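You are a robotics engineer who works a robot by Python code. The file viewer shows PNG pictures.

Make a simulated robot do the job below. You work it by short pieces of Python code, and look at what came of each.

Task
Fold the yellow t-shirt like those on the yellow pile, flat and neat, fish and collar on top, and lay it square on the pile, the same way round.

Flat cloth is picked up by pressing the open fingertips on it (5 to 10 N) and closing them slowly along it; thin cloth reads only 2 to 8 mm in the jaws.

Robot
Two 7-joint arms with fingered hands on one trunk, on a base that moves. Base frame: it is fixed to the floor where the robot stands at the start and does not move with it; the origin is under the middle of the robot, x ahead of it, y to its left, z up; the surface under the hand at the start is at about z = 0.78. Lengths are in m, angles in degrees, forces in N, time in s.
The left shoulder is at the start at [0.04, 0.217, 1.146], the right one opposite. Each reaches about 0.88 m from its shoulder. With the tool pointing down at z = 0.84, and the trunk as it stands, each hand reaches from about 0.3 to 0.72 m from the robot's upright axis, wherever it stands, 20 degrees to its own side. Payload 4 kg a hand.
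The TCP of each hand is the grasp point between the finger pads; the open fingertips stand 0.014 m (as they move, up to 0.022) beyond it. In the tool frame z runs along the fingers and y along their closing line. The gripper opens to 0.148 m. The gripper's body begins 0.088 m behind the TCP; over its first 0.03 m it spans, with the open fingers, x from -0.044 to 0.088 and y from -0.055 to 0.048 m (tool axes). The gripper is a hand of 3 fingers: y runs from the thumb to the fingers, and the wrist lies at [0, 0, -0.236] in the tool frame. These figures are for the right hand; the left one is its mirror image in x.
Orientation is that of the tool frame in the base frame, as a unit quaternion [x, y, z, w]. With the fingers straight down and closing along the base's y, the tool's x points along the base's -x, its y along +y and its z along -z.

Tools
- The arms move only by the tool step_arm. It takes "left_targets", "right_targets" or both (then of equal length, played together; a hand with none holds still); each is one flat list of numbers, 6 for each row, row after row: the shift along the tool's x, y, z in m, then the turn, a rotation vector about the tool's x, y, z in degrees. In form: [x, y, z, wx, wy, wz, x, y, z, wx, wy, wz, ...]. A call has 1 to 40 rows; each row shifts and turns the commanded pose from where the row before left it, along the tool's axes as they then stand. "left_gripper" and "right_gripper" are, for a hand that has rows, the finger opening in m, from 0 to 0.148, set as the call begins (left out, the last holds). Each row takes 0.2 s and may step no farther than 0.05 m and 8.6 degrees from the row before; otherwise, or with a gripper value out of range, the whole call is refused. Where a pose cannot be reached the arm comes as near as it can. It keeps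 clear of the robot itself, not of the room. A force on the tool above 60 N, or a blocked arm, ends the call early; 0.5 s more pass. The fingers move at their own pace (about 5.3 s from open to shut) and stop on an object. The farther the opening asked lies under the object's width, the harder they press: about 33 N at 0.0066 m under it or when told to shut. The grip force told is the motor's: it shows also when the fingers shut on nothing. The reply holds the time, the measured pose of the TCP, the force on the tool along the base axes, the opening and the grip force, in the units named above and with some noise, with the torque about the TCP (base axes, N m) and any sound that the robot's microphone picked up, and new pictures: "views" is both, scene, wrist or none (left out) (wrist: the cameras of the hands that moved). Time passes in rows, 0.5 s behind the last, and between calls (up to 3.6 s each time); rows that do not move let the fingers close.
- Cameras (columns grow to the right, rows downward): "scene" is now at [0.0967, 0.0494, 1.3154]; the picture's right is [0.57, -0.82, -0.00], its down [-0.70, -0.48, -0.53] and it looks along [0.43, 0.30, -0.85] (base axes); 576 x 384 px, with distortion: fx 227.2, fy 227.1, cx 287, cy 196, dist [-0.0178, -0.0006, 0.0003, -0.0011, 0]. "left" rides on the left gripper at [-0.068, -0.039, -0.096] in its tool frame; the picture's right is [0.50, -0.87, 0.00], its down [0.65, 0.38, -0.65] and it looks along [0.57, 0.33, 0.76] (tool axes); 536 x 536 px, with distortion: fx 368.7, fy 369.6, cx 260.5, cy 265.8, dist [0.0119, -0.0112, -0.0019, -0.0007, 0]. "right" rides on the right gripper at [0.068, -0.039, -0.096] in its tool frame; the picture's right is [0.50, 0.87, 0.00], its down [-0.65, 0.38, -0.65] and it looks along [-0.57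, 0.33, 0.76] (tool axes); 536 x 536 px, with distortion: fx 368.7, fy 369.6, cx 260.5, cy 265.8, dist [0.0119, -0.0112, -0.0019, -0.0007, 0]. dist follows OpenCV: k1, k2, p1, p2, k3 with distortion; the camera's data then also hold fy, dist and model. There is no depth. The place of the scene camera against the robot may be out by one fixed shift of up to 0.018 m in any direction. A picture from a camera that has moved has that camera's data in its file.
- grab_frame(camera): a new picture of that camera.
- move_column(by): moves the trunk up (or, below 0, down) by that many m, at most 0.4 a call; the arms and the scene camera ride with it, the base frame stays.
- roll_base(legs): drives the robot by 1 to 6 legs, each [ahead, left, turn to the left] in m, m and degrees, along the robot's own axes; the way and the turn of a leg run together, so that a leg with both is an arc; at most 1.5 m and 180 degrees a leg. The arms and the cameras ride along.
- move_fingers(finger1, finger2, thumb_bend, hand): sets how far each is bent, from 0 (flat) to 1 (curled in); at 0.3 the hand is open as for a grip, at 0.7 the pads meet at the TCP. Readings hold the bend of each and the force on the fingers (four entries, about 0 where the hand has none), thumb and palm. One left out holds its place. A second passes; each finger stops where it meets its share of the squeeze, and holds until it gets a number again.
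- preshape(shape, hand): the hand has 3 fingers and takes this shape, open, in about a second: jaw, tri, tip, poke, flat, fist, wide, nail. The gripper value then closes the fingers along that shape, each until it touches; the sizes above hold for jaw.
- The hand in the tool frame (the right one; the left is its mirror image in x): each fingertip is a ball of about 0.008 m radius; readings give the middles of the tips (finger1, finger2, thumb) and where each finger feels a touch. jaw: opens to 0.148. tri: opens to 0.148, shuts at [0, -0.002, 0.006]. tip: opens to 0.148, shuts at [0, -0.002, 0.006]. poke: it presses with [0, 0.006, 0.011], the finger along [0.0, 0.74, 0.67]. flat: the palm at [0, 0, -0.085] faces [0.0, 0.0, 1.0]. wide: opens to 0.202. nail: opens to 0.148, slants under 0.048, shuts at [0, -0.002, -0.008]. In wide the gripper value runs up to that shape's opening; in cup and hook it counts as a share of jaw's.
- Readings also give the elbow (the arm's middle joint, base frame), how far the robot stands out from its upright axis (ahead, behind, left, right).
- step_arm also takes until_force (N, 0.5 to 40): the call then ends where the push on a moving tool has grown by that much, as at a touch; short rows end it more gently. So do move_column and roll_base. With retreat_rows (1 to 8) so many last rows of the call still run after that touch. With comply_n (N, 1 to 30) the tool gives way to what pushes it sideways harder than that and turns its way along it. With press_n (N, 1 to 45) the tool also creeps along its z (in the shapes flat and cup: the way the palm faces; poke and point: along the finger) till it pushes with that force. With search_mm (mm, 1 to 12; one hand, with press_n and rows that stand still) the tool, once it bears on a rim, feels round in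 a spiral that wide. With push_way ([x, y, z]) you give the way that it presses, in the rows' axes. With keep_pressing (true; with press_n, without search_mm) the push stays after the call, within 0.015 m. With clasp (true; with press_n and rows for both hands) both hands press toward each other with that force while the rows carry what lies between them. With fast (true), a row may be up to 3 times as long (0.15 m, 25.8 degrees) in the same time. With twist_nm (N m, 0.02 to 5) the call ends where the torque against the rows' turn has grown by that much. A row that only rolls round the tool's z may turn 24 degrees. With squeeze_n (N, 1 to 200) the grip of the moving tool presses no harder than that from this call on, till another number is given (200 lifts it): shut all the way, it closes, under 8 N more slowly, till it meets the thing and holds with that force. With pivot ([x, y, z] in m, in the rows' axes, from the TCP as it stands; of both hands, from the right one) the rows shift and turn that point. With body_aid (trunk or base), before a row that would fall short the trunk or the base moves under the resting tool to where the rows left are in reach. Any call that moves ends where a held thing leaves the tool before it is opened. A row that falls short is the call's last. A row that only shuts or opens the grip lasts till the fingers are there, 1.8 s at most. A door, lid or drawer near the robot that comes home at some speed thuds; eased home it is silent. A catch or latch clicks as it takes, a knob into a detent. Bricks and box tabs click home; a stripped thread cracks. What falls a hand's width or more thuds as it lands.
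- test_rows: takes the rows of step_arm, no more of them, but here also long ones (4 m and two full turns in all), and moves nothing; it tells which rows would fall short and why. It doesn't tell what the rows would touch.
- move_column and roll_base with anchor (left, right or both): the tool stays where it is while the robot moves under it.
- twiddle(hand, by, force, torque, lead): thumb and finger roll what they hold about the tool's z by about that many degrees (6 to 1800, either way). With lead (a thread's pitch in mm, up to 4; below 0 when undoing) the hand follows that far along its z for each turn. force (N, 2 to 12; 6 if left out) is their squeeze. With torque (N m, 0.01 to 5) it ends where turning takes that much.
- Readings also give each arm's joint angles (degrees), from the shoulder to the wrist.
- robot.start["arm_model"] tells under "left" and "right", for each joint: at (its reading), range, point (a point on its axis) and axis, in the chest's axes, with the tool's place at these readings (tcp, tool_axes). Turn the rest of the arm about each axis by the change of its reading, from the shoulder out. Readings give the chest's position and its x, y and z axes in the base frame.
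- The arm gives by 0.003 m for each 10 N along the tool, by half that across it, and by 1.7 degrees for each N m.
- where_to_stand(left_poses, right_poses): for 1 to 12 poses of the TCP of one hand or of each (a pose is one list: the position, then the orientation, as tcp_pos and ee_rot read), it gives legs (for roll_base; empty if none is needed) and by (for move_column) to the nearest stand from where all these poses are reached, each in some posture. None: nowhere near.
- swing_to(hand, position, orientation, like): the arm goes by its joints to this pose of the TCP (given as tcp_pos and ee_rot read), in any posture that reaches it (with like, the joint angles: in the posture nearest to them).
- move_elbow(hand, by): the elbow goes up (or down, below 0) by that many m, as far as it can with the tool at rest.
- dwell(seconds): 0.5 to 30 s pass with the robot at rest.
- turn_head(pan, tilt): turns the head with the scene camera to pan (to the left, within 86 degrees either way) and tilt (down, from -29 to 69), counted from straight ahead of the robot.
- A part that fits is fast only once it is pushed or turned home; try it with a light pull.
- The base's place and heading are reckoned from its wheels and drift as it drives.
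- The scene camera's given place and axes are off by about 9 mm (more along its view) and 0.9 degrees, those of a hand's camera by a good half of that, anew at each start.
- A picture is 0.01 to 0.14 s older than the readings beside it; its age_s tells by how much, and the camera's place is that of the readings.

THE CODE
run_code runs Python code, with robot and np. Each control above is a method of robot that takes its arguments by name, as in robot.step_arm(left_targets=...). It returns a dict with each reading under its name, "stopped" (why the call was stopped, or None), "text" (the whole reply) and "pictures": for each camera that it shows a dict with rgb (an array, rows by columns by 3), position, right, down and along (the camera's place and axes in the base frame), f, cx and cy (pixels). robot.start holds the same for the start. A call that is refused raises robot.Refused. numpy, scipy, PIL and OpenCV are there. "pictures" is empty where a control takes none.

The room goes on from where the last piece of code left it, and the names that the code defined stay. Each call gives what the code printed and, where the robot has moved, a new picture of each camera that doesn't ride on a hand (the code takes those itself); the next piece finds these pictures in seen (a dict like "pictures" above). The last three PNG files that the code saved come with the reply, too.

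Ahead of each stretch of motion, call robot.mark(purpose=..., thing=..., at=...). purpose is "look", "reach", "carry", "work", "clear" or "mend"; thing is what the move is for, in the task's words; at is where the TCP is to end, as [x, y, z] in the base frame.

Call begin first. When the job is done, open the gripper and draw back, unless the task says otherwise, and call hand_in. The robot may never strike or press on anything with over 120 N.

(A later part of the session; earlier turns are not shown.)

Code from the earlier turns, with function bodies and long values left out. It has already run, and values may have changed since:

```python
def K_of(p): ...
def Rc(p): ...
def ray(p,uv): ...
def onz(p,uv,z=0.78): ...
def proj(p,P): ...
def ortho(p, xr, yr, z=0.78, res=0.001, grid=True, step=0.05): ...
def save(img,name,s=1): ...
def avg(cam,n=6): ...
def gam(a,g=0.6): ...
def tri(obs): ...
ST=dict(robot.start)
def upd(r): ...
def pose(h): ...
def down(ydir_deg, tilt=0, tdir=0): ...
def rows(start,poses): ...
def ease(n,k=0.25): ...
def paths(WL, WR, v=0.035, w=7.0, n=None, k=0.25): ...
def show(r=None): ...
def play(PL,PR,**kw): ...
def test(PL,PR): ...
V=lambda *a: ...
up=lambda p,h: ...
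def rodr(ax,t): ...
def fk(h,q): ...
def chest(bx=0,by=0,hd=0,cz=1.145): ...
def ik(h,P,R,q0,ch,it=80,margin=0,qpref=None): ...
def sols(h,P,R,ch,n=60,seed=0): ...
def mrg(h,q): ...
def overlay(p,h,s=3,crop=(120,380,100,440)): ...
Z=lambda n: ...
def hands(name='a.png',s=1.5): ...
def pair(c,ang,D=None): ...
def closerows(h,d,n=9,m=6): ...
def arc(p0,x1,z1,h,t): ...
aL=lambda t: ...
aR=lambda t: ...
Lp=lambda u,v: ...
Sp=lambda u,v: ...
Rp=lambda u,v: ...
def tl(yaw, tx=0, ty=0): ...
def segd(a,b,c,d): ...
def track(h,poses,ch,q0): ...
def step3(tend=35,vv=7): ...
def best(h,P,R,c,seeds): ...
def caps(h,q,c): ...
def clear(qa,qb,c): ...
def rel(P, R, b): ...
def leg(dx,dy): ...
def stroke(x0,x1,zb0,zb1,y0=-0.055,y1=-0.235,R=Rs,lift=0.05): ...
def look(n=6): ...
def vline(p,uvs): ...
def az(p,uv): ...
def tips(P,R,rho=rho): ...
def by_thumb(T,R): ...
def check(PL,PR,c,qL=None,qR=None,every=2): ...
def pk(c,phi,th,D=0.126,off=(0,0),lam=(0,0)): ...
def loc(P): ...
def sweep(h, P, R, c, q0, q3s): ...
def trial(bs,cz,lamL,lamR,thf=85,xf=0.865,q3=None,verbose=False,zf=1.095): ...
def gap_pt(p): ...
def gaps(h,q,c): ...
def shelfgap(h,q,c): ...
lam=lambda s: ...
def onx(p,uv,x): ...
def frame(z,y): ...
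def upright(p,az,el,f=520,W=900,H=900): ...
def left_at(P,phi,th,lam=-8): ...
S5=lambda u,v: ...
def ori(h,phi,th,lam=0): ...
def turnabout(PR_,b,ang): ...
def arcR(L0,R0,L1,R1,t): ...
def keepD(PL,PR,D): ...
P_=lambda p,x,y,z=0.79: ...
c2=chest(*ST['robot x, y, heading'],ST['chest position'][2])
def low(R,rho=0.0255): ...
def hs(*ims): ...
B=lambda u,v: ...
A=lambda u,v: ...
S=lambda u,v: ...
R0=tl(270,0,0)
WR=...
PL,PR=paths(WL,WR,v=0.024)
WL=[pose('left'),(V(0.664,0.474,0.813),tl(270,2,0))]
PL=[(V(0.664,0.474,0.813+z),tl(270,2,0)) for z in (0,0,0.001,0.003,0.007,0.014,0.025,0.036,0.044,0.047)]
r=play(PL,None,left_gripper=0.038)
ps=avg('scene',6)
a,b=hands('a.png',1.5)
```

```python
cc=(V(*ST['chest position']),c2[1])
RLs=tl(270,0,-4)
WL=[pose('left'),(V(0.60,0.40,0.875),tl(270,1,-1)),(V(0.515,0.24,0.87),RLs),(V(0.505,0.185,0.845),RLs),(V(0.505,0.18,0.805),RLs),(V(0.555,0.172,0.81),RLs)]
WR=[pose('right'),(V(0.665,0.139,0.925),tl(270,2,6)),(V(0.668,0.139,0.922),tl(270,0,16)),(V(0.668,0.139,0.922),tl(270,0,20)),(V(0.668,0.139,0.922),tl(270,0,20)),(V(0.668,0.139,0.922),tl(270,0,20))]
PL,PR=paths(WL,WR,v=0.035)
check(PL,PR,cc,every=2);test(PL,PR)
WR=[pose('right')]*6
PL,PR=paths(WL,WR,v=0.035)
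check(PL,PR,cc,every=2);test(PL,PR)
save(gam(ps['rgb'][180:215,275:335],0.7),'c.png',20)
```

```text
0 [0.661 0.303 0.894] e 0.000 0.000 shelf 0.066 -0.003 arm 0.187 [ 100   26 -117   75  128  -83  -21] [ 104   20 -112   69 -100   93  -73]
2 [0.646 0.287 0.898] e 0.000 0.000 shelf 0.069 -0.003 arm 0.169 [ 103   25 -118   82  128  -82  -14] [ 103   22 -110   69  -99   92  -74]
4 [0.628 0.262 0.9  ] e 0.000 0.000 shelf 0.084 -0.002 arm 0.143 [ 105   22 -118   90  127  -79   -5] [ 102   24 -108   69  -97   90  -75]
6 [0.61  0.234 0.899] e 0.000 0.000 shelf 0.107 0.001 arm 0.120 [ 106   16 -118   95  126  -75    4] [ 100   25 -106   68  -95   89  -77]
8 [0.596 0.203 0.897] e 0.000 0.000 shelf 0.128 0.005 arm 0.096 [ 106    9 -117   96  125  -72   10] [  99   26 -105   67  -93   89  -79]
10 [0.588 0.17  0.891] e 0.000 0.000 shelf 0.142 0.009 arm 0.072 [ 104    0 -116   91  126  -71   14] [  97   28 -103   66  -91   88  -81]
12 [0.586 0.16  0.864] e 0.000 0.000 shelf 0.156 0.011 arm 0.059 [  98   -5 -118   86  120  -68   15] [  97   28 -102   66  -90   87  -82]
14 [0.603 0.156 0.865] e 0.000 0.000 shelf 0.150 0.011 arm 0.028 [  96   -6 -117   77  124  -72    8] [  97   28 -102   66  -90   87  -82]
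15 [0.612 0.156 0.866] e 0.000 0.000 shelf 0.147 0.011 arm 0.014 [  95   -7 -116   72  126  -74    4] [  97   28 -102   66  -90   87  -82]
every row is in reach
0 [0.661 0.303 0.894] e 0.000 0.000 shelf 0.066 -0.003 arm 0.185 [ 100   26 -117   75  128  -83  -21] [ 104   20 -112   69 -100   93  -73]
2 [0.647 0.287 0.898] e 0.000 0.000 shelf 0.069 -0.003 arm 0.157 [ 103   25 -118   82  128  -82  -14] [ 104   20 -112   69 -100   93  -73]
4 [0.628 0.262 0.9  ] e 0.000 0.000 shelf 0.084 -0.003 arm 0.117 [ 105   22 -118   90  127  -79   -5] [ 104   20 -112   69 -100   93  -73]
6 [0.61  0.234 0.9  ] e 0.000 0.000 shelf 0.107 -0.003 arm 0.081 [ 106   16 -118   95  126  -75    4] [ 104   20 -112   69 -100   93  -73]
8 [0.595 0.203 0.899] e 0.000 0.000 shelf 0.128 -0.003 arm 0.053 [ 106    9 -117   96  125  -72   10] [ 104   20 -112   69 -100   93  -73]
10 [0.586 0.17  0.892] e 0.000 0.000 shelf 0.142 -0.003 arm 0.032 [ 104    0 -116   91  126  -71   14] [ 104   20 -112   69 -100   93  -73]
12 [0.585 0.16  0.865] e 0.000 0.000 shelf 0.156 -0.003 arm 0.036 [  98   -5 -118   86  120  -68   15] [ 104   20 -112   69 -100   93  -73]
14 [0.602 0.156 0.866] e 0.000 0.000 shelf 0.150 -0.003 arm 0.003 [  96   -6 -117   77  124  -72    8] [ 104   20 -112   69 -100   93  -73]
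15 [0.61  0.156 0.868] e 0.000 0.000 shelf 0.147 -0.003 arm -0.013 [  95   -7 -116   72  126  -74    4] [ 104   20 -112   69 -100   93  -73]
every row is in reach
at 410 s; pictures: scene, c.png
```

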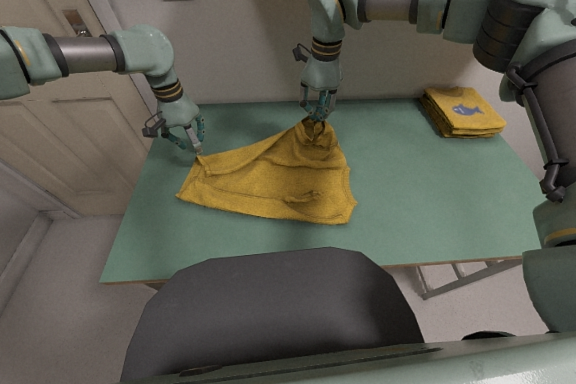

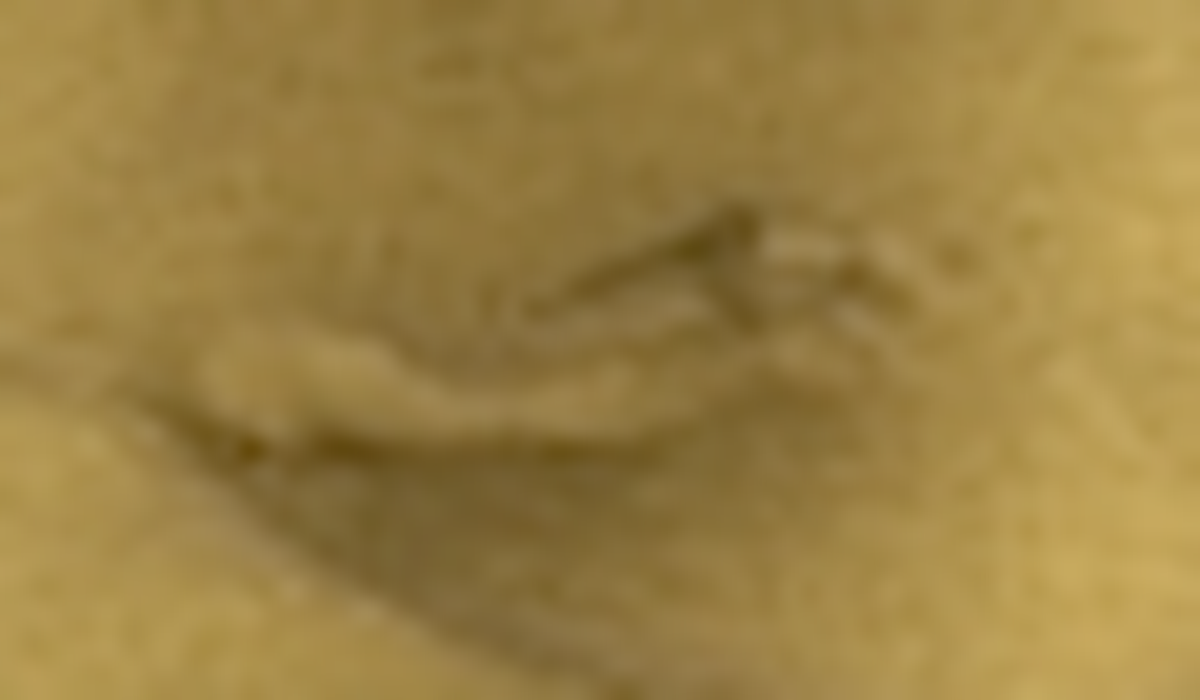

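```python
RLs=tl(270,0,-3);RRs=tl(270,5,16)
WL=[pose('left'),(V(0.60,0.39,0.875),tl(270,1,-1)),(V(0.52,0.25,0.868),RLs),(V(0.505,0.185,0.842),RLs)]
WR=[pose('right'),(V(0.688,0.138,0.903),tl(270,3,7)),(V(0.704,0.137,0.883),tl(270,5,14)),(V(0.706,0.137,0.88),RRs)]
PL,PR=paths(WL,WR,v=0.036)
qL,qR=check(PL,PR,cc,every=3)
check([(V(0.505,0.18,0.805),RLs),(V(0.555,0.172,0.81),RLs),(V(0.56,0.172,0.86),RLs)],[PR[-1]]*3,cc,qL,qR,every=1)
test(PL,PR)
robot.mark(purpose='mend',thing='rucked near sleeve of the yellow t-shirt',at=[0.505,0.185,0.842])
r=play(PL,PR,left_gripper=0.04);show(r)
ps=avg('scene',6);a,b=hands('a.png',1.5)
save(gam(ortho(a,(0.40,0.62),(0.08,0.30),z=0.793,res=0.00025,step=0.02),0.7),'b.png')
```

```text
0 [0.662 0.302 0.892] e 0.000 0.000 shelf 0.065 -0.001 arm 0.186 [ 100   26 -117   75  128  -83  -21] [ 103   20 -112   68 -100   92  -74]
3 [0.645 0.267 0.89 ] e 0.000 0.000 shelf 0.076 0.017 arm 0.149 [ 104   22 -118   87  128  -80   -8] [  99   21 -109   63  -98   88  -78]
6 [0.623 0.222 0.881] e 0.000 0.000 shelf 0.113 0.035 arm 0.114 [ 106   13 -118   95  126  -75    6] [  96   22 -106   60  -96   85  -80]
9 [0.608 0.177 0.87 ] e 0.000 0.000 shelf 0.141 0.047 arm 0.083 [ 104    1 -117   92  126  -72   14] [  93   23 -103   59  -94   82  -82]
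11 [0.605 0.161 0.861] e 0.000 0.000 shelf 0.146 0.049 arm 0.072 [ 102   -4 -117   88  125  -71   15] [  93   24 -103   59  -94   82  -83]
0 [0.605 0.158 0.842] e 0.000 0.000 shelf 0.156 0.049 arm 0.077 [  98   -5 -119   85  121  -69   15] [  93   24 -103   59  -94   82  -83]
1 [0.631 0.154 0.845] e 0.000 0.000 shelf 0.147 0.049 arm 0.033 [  95   -7 -117   71  127  -75    5] [  93   24 -103   59  -94   82  -83]
2 [0.633 0.154 0.87 ] e 0.000 0.000 shelf 0.105 0.049 arm 0.019 [ 100   -7 -114   71  133  -79    5] [  93   24 -103   59  -94   82  -83]
every row is in reach
stopped: None t 417.6
left [0.5041, 0.1841, 0.8427] z-axis [-0.   -0.05 -1.  ] F [0.0, 0.4, 0.5] open 0.0393 grip 0.1 q [103.7, -3.9, -117.3, 88.9, 125.4, -70.6, 15.7] elb [0.453, 0.446, 1.201]
right [0.7056, 0.1359, 0.88] z-axis [ 0.08  0.28 -0.96] F [0.4, -0.5, -1.3] open 0.0 grip 32.7 q [93.8, 24.6, -102.7, 61.1, -94.0, 81.4, -81.1] elb [0.437, -0.061, 1.144]
base [0.0537, 0.2819, -0.4] chest [0.0622, 0.2829, 1.1273]
   left joints allow a turn about the tool's z of : [210.0, -190.0]
   right joints allow a turn about the tool's z of : [250.0, -90.0]
at 419 s; pictures: scene, a.png, b.png
```

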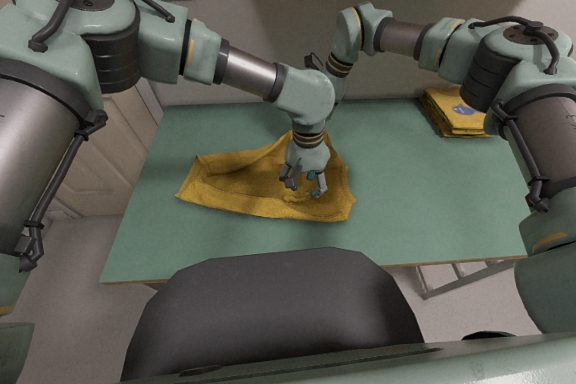

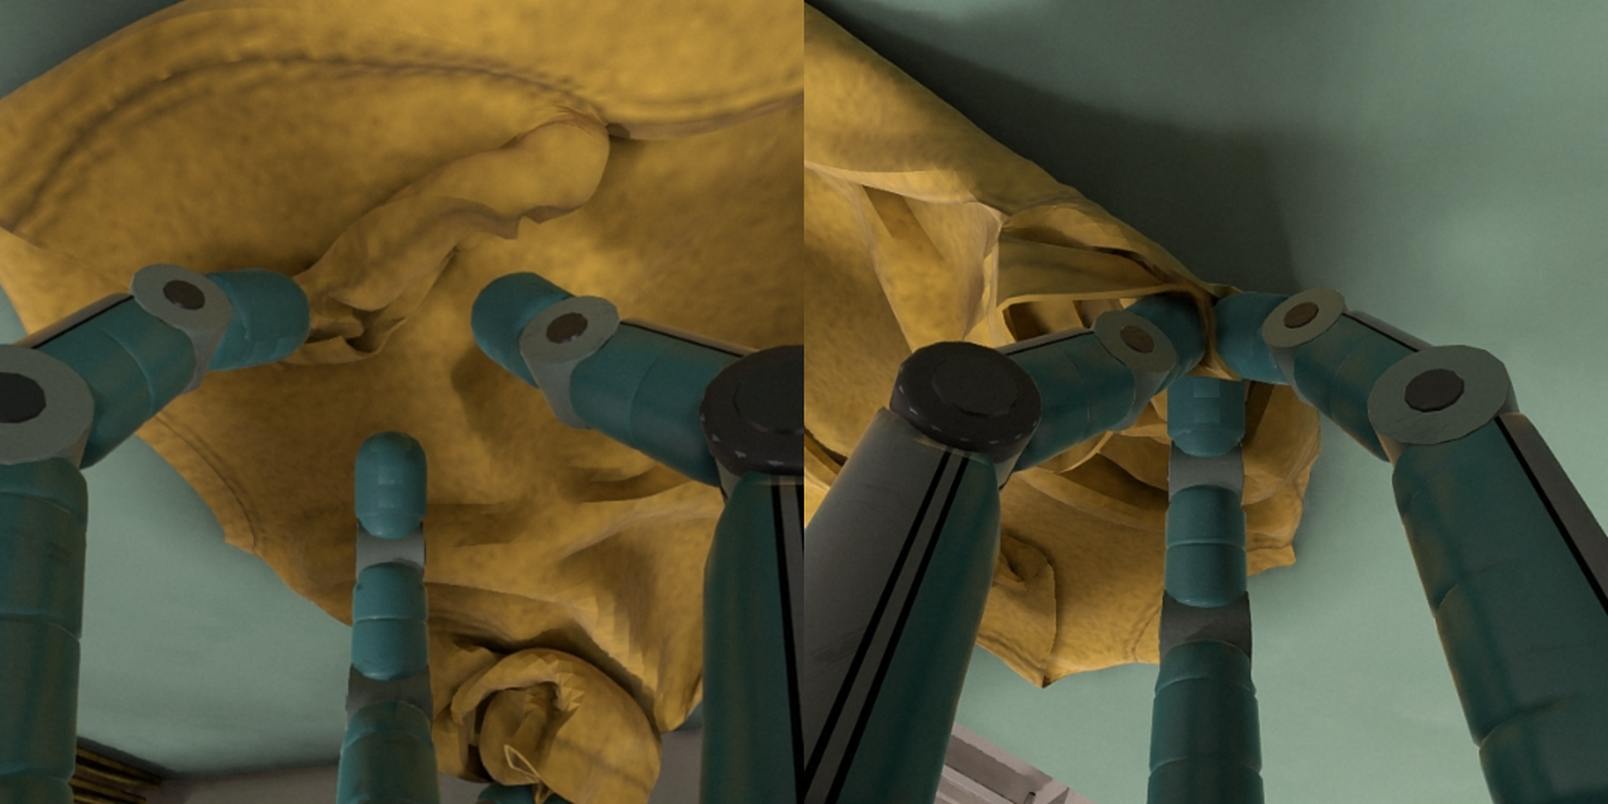

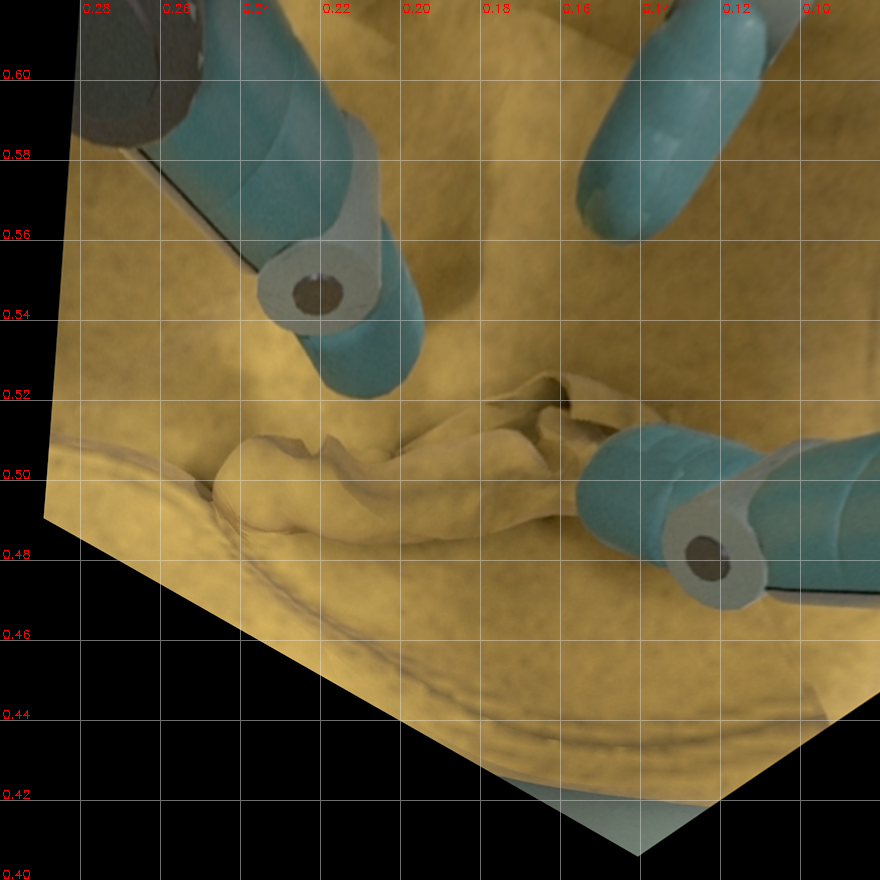

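```python
Rd=down(268,5,208)
print(tips(V(0.503,0.181,0.8045),Rd,0.023))
WL=[pose('left'),(V(0.504,0.181,0.82),Rd),(V(0.504,0.181,0.8045),Rd),(V(0.52,0.178,0.804),Rd),(V(0.537,0.175,0.804),Rd),(V(0.533,0.19,0.845),tl(270,0,-3))]
PL,_=paths(WL,None,v=0.009,w=4)
print(len(PL));check(PL,[pose('right')]*len(PL),cc,every=3);test(PL,None)
```

```text
[[0.52200416 0.16854583 0.79752058]
 [0.48230834 0.16999772 0.80052737]
 [0.50330233 0.20371994 0.79752054]]
16
0 [0.605 0.16  0.86 ] e 0.000 0.000 shelf 0.146 0.049 arm 0.070 [ 102   -4 -117   87  126  -71   14] [  93   24 -103   59  -94   82  -83]
3 [0.605 0.158 0.85 ] e 0.000 0.000 shelf 0.148 0.049 arm 0.060 [  98   -5 -117   82  129  -74    8] [  93   24 -103   59  -94   82  -83]
6 [0.609 0.158 0.842] e 0.000 0.000 shelf 0.153 0.049 arm 0.056 [  96   -6 -117   78  129  -74    6] [  93   24 -103   59  -94   82  -83]
9 [0.621 0.156 0.842] e 0.000 0.000 shelf 0.150 0.049 arm 0.037 [  94   -7 -116   71  131  -77    2] [  93   24 -103   59  -94   82  -83]
12 [0.621 0.159 0.852] e 0.000 0.000 shelf 0.143 0.049 arm 0.045 [  98   -5 -117   77  129  -74    6] [  93   24 -103   59  -94   82  -83]
15 [0.619 0.163 0.862] e 0.000 0.000 shelf 0.135 0.049 arm 0.053 [ 101   -4 -117   82  128  -74    9] [  93   24 -103   59  -94   82  -83]
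every row is in reach
at 422 s; pictures: scene
```

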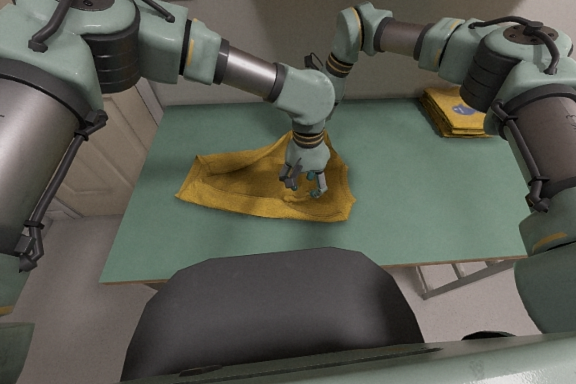

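```python
robot.mark(purpose='mend',thing='draw the near sleeve flat',at=[0.533,0.19,0.845])
r=play(PL,None);show(r)
ps=avg('scene',6);a,b=hands('a.png',1.5)
save(gam(ortho(a,(0.40,0.62),(0.08,0.30),z=0.793,res=0.00025,step=0.02),0.7),'b.png')
save(gam(ortho(ps,(0.36,0.80),(-0.02,0.6),z=0.79,res=0.0005),0.8),'o.png')
```

```text
stopped: None t 426.0
left [0.5332, 0.1902, 0.8447] z-axis [-0.   -0.05 -1.  ] F [-0.1, -0.1, 0.0] open 0.0393 grip 0.1 q [102.4, -3.1, -116.6, 83.3, 127.7, -73.2, 10.1] elb [0.456, 0.451, 1.192]
right [0.7057, 0.1371, 0.8803] z-axis [ 0.08  0.28 -0.96] F [0.5, 0.1, -0.8] open 0.0 grip 32.9 q [93.9, 24.5, -102.7, 61.1, -94.0, 81.5, -81.0] elb [0.437, -0.061, 1.144]
base [0.0537, 0.2819, -0.4] chest [0.0622, 0.283, 1.1263]
   left joints allow a turn about the tool's z of : [200.0, -190.0]
at 426 s; pictures: scene, a.png, b.png, o.png
```

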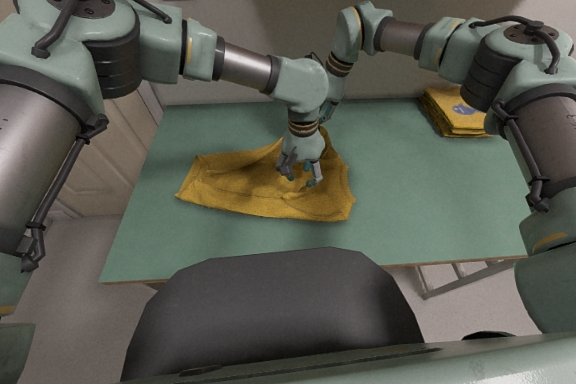

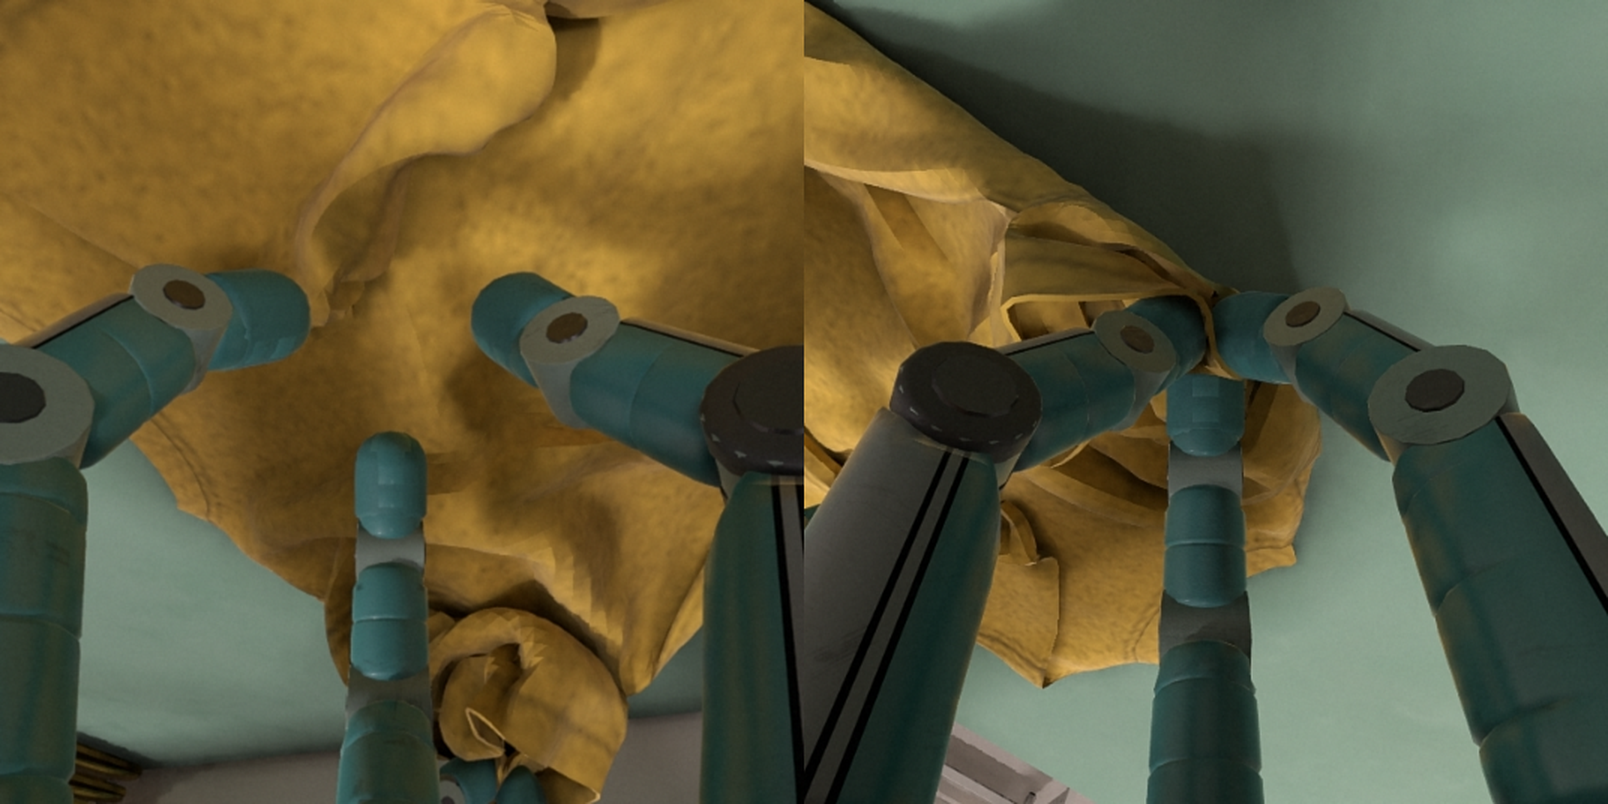

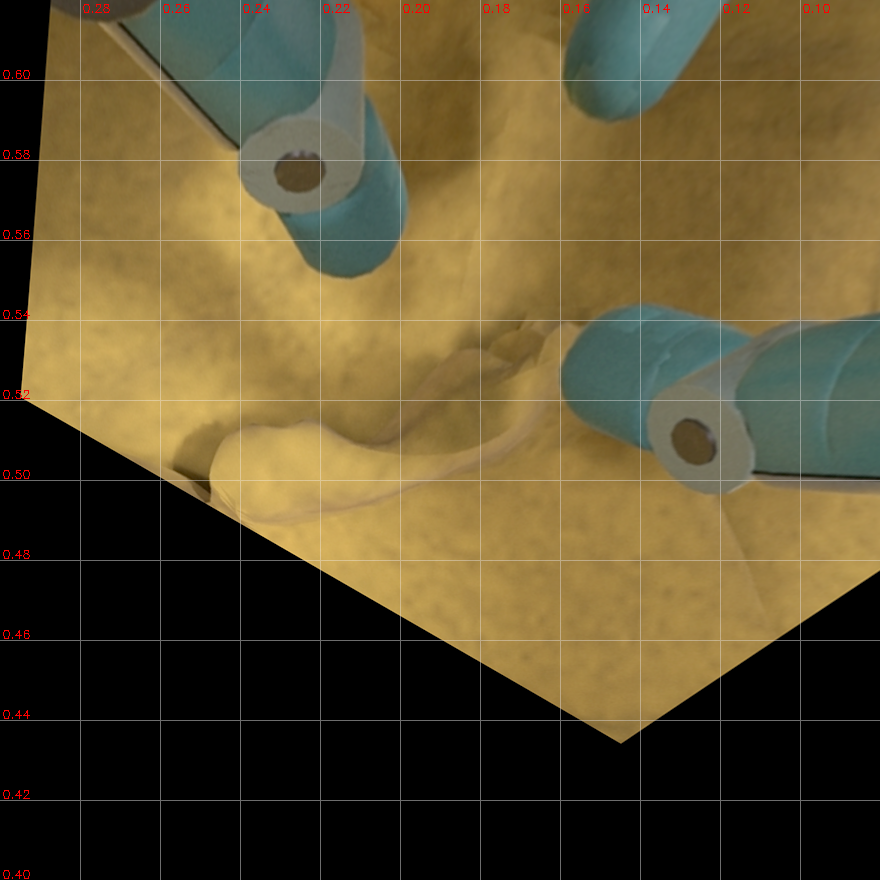

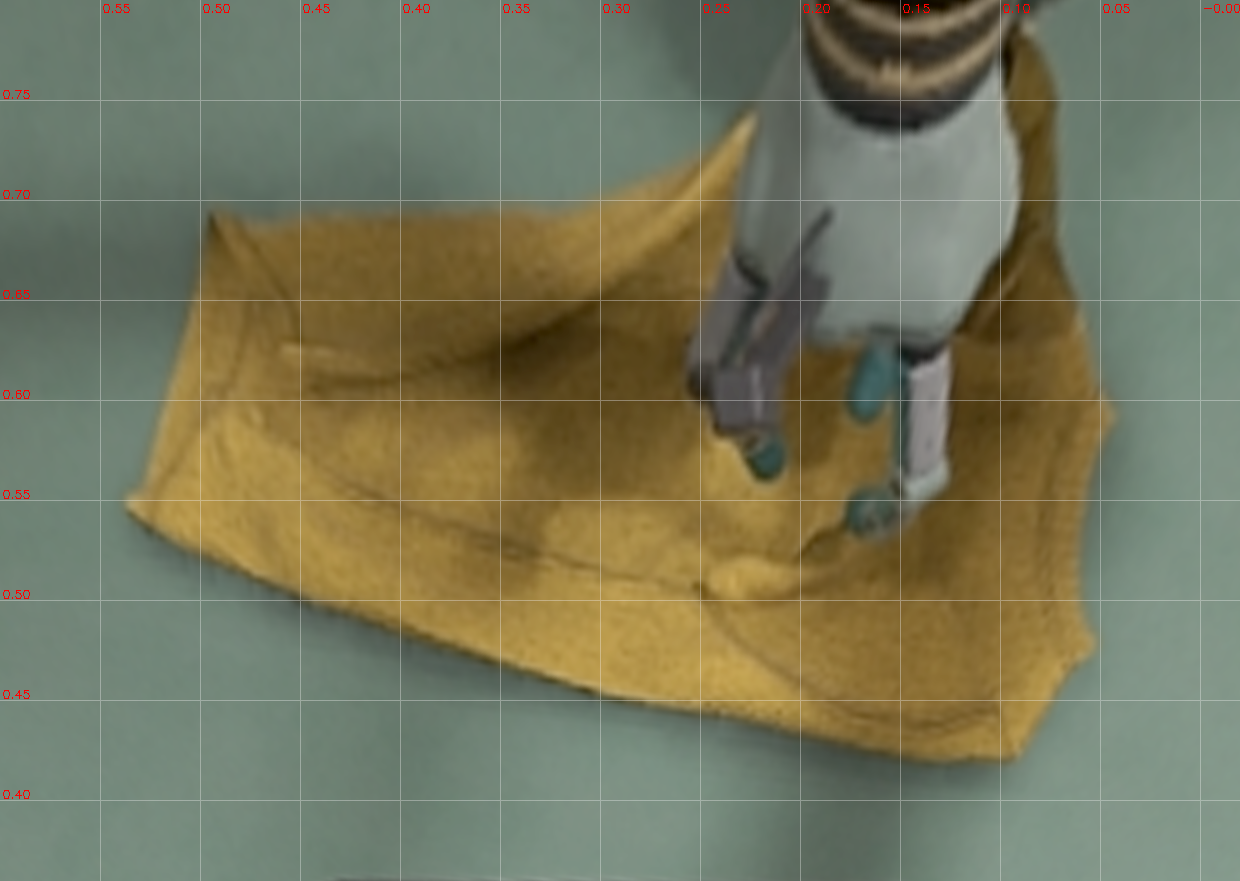

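```python
a=avg('left',8);b=avg('right',8)
save(gam(upright(a,-12,-27,f=1300,W=1000,H=900),0.65),'a.png')
save(gam(b['rgb'][60:460,0:400],0.6),'b.png',2.8)
print(a['position'])
```

```text
[0.4662 0.2341 0.9389]
at 426 s; pictures: a.png, b.png
```

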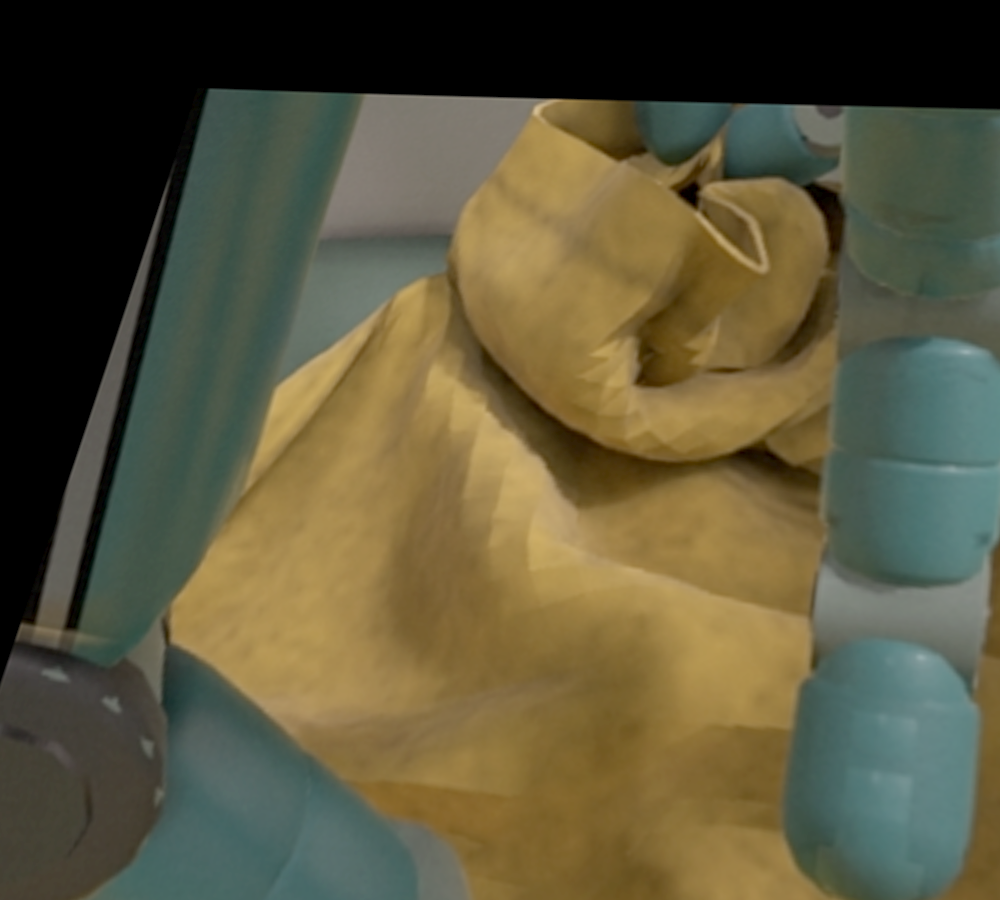

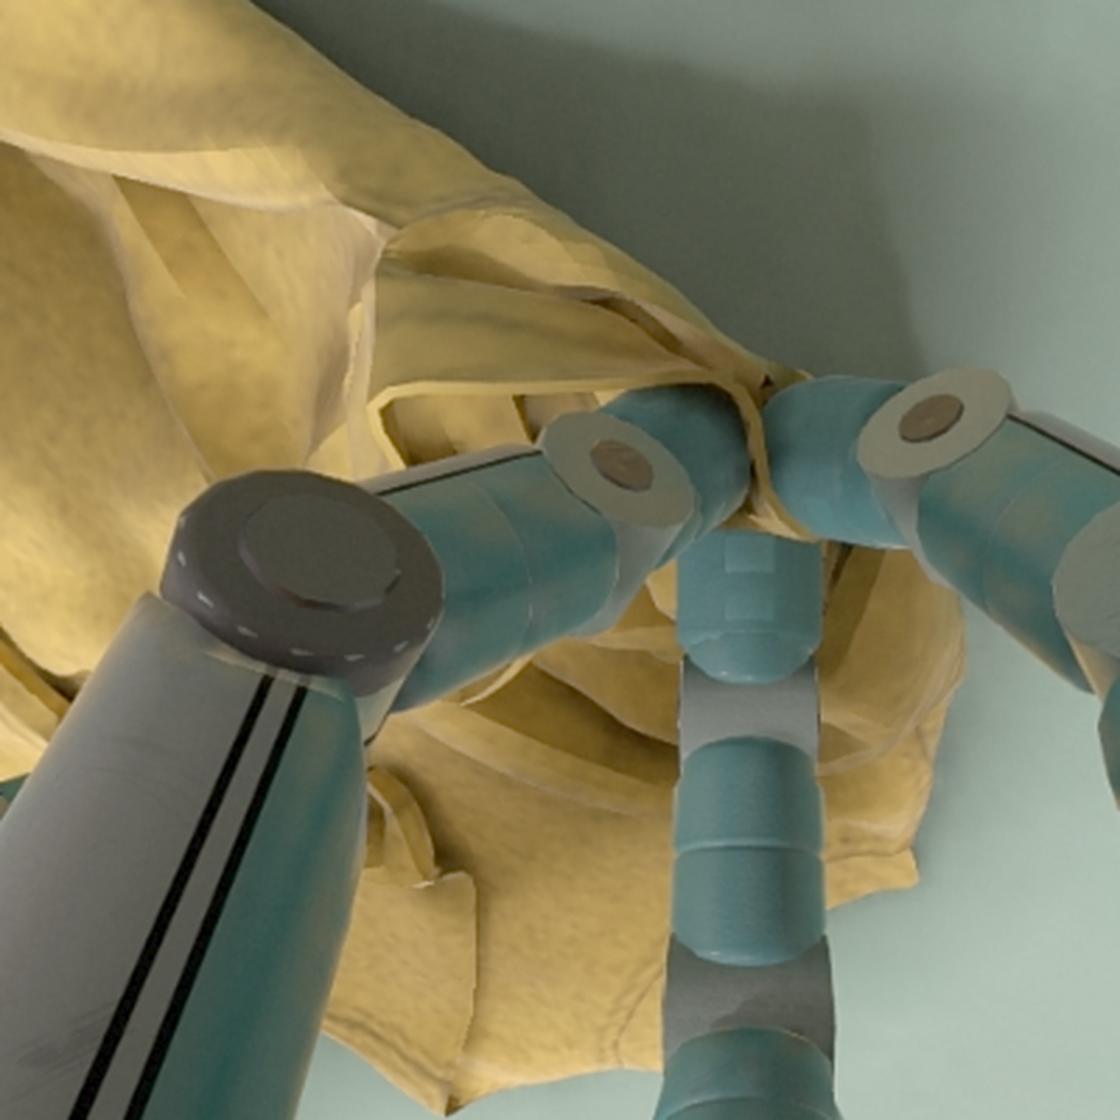

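```python
robot.mark(purpose='reach',thing='hem corner of the far flap',at=[0.613,0.437,0.805])
R0=tl(270,0,0)
WL=[pose('left'),(V(0.555,0.30,0.862),R0),(V(0.605,0.42,0.848),R0),(V(0.613,0.437,0.828),R0)]
PL,_=paths(WL,None,v=0.036)
r=play(PL,None,left_gripper=0.036);show(r)
a=avg('left',4);save(gam(a['rgb'],0.8),'a.png',1.6)
save(gam(ortho(a,(0.52,0.74),(0.32,0.54),z=0.792,res=0.00025,step=0.02),0.7),'b.png')
```

```text
stopped: None t 429.1
left [0.6119, 0.4387, 0.8263] z-axis [ 0.   -0.01 -1.  ] F [-0.1, -0.5, 0.6] open 0.036 grip 0.0 q [99.7, 26.4, -118.7, 85.9, 123.3, -78.1, -12.1] elb [0.436, 0.636, 1.171]
right [0.7058, 0.1379, 0.8805] z-axis [ 0.08  0.28 -0.96] F [0.9, 0.3, -0.7] open 0.0 grip 33.2 q [93.8, 24.6, -102.6, 61.1, -94.0, 81.4, -80.9] elb [0.437, -0.061, 1.144]
base [0.0537, 0.2819, -0.4] chest [0.0624, 0.2843, 1.1271]
   left joints allow a turn about the tool's z of : [170.0, -200.0]
at 429 s; pictures: scene, a.png, b.png
```

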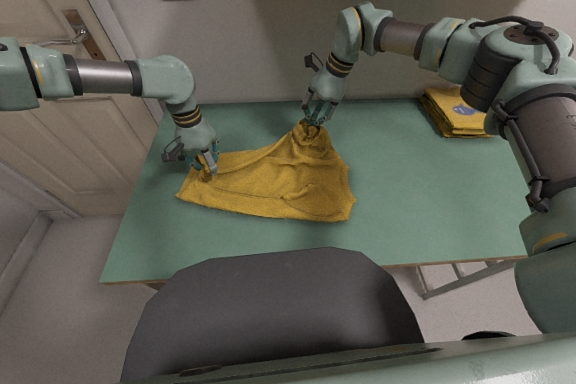

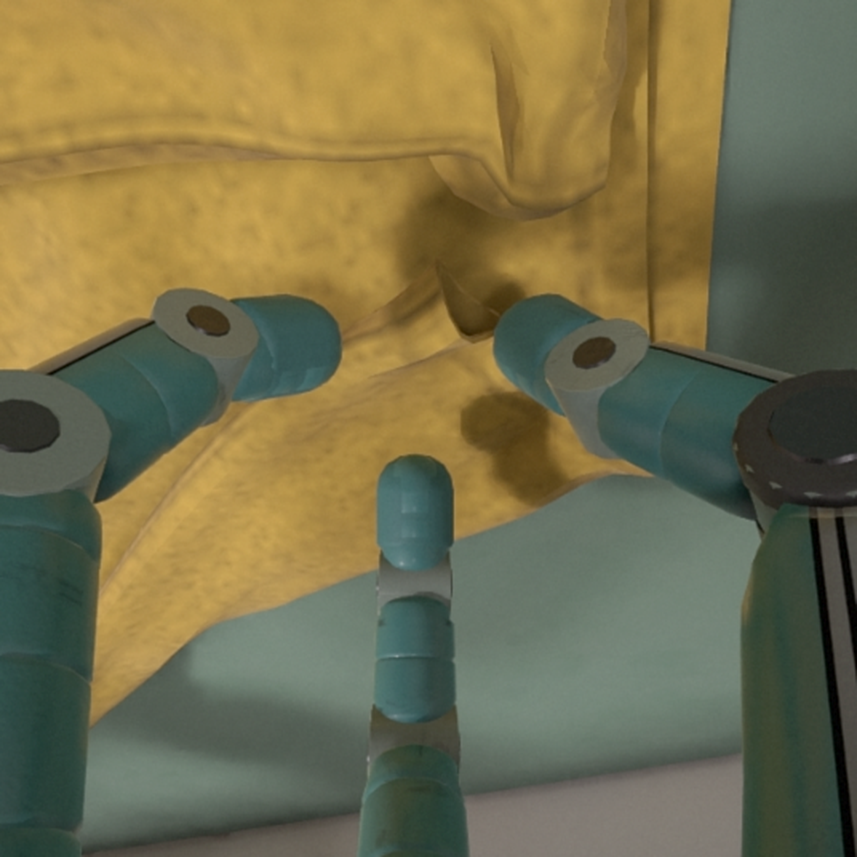

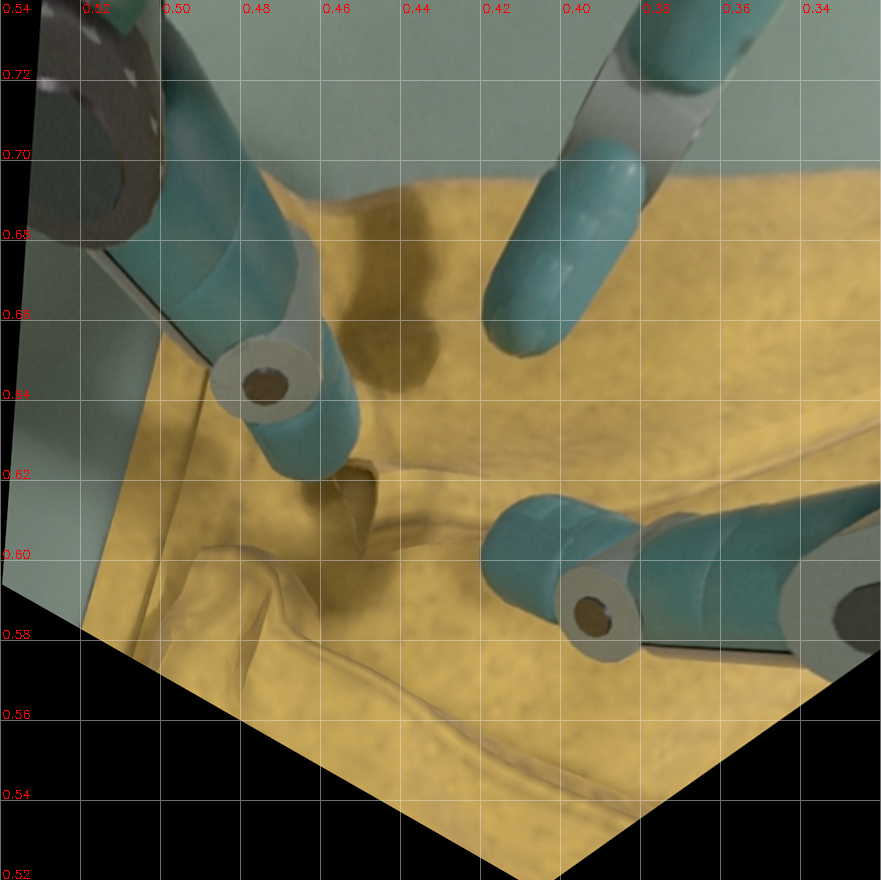

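```python
PL,_=paths([pose('left'),(V(0.614,0.441,0.805),R0)],None,n=3)
r=play(PL,None)
r=upd(robot.step_arm(left_targets=Z(8),left_gripper=0.0));show(r)
a=avg('left',4);save(gam(a['rgb'],0.8),'a.png',1.6)
```

```text
stopped: None t 433.9
left [0.6142, 0.4402, 0.8052] z-axis [-0.  0. -1.] F [0.2, 0.3, 0.6] open 0.0 grip 33.4 q [97.7, 25.4, -119.9, 84.2, 121.6, -76.2, -13.2] elb [0.44, 0.63, 1.159]
right [0.7057, 0.138, 0.8804] z-axis [ 0.08  0.28 -0.96] F [0.7, 0.0, -0.8] open 0.0 grip 32.9 q [93.8, 24.6, -102.6, 61.1, -94.0, 81.3, -80.9] elb [0.437, -0.061, 1.144]
base [0.0537, 0.2819, -0.4] chest [0.0624, 0.2842, 1.1274]
   left_mean force : [0.02, -0.1, 0.63]
   right_mean force : [0.87, -0.09, -0.78]
   left joints allow a turn about the tool's z of : [170.0, -200.0]
at 434 s; pictures: scene, a.png
```

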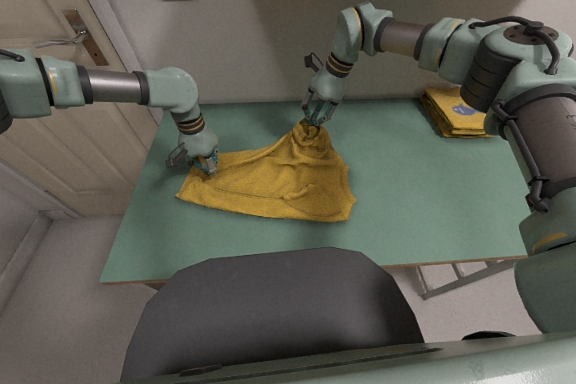

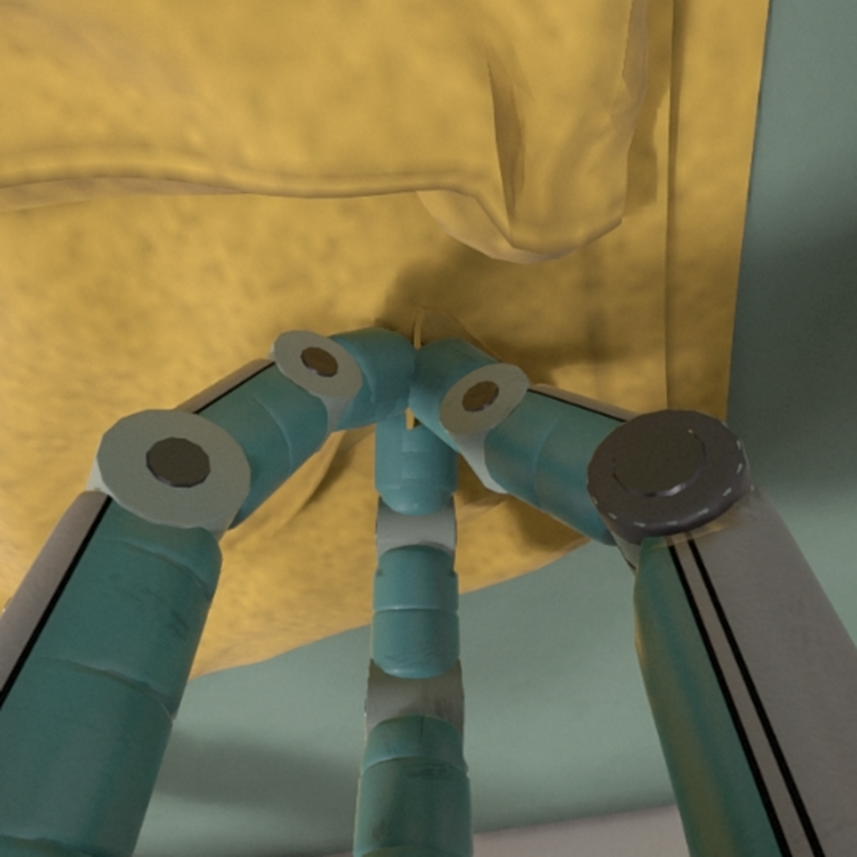

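```python
robot.mark(purpose='work',thing='fold the far side of the yellow t-shirt in',at=[0.728,0.466,0.845])
WL=[pose('left'),(V(0.64,0.447,0.843),R0),(V(0.69,0.458,0.857),tl(268,2,0)),(V(0.728,0.466,0.846),tl(265,5,0))]
WR=[pose('right'),(V(0.698,0.143,0.887),tl(269,5,12)),(V(0.683,0.15,0.896),tl(267,4,8)),(V(0.667,0.155,0.902),tl(265,4,4))]
PL,PR=paths(WL,WR,v=0.022)
print(len(PL));check(PL,PR,cc,every=4);test(PL,PR)
r=play(PL,PR);show(r)
ps=avg('scene',6);a,b=hands('a.png',1.5)
save(gam(ps['rgb'][110:245,165:375],0.8),'c.png',7)
save(gam(ortho(ps,(0.36,0.80),(-0.02,0.6),z=0.79,res=0.0005),0.8),'o.png')
```

```text
8
0 [0.661 0.29  0.848] e 0.000 0.000 shelf 0.120 0.047 arm 0.215 [  97   25 -119   82  123  -77  -15] [  93   24 -103   60  -94   82  -81]
4 [0.684 0.303 0.876] e 0.000 0.000 shelf 0.064 0.028 arm 0.194 [  98   21 -116   64  131  -85  -28] [  98   22 -107   65  -98   85  -72]
7 [0.698 0.31  0.874] e 0.000 0.000 shelf 0.074 0.022 arm 0.187 [  93   17 -113   49  129  -85  -40] [ 100   21 -109   71 -101   87  -64]
every row is in reach
stopped: None t 436.6
left [0.7277, 0.4664, 0.8451] z-axis [ 0.09 -0.01 -1.  ] F [-0.2, -0.3, 0.4] open 0.0 grip 33.5 q [93.7, 18.4, -111.1, 51.9, 127.6, -85.6, -37.8] elb [0.454, 0.586, 1.14]
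right [0.6664, 0.1549, 0.9018] z-axis [ 0.07  0.07 -0.99] F [0.6, -0.3, -0.4] open 0.0 grip 32.9 q [101.1, 21.9, -109.0, 73.4, -101.5, 86.9, -62.7] elb [0.438, -0.046, 1.186]
base [0.0537, 0.2819, -0.4] chest [0.0625, 0.2843, 1.1274]
   left joints allow a turn about the tool's z of : [140.0, -220.0]
   right joints allow a turn about the tool's z of : [240.0, -110.0]
at 437 s; pictures: scene, a.png, c.png, o.png
```

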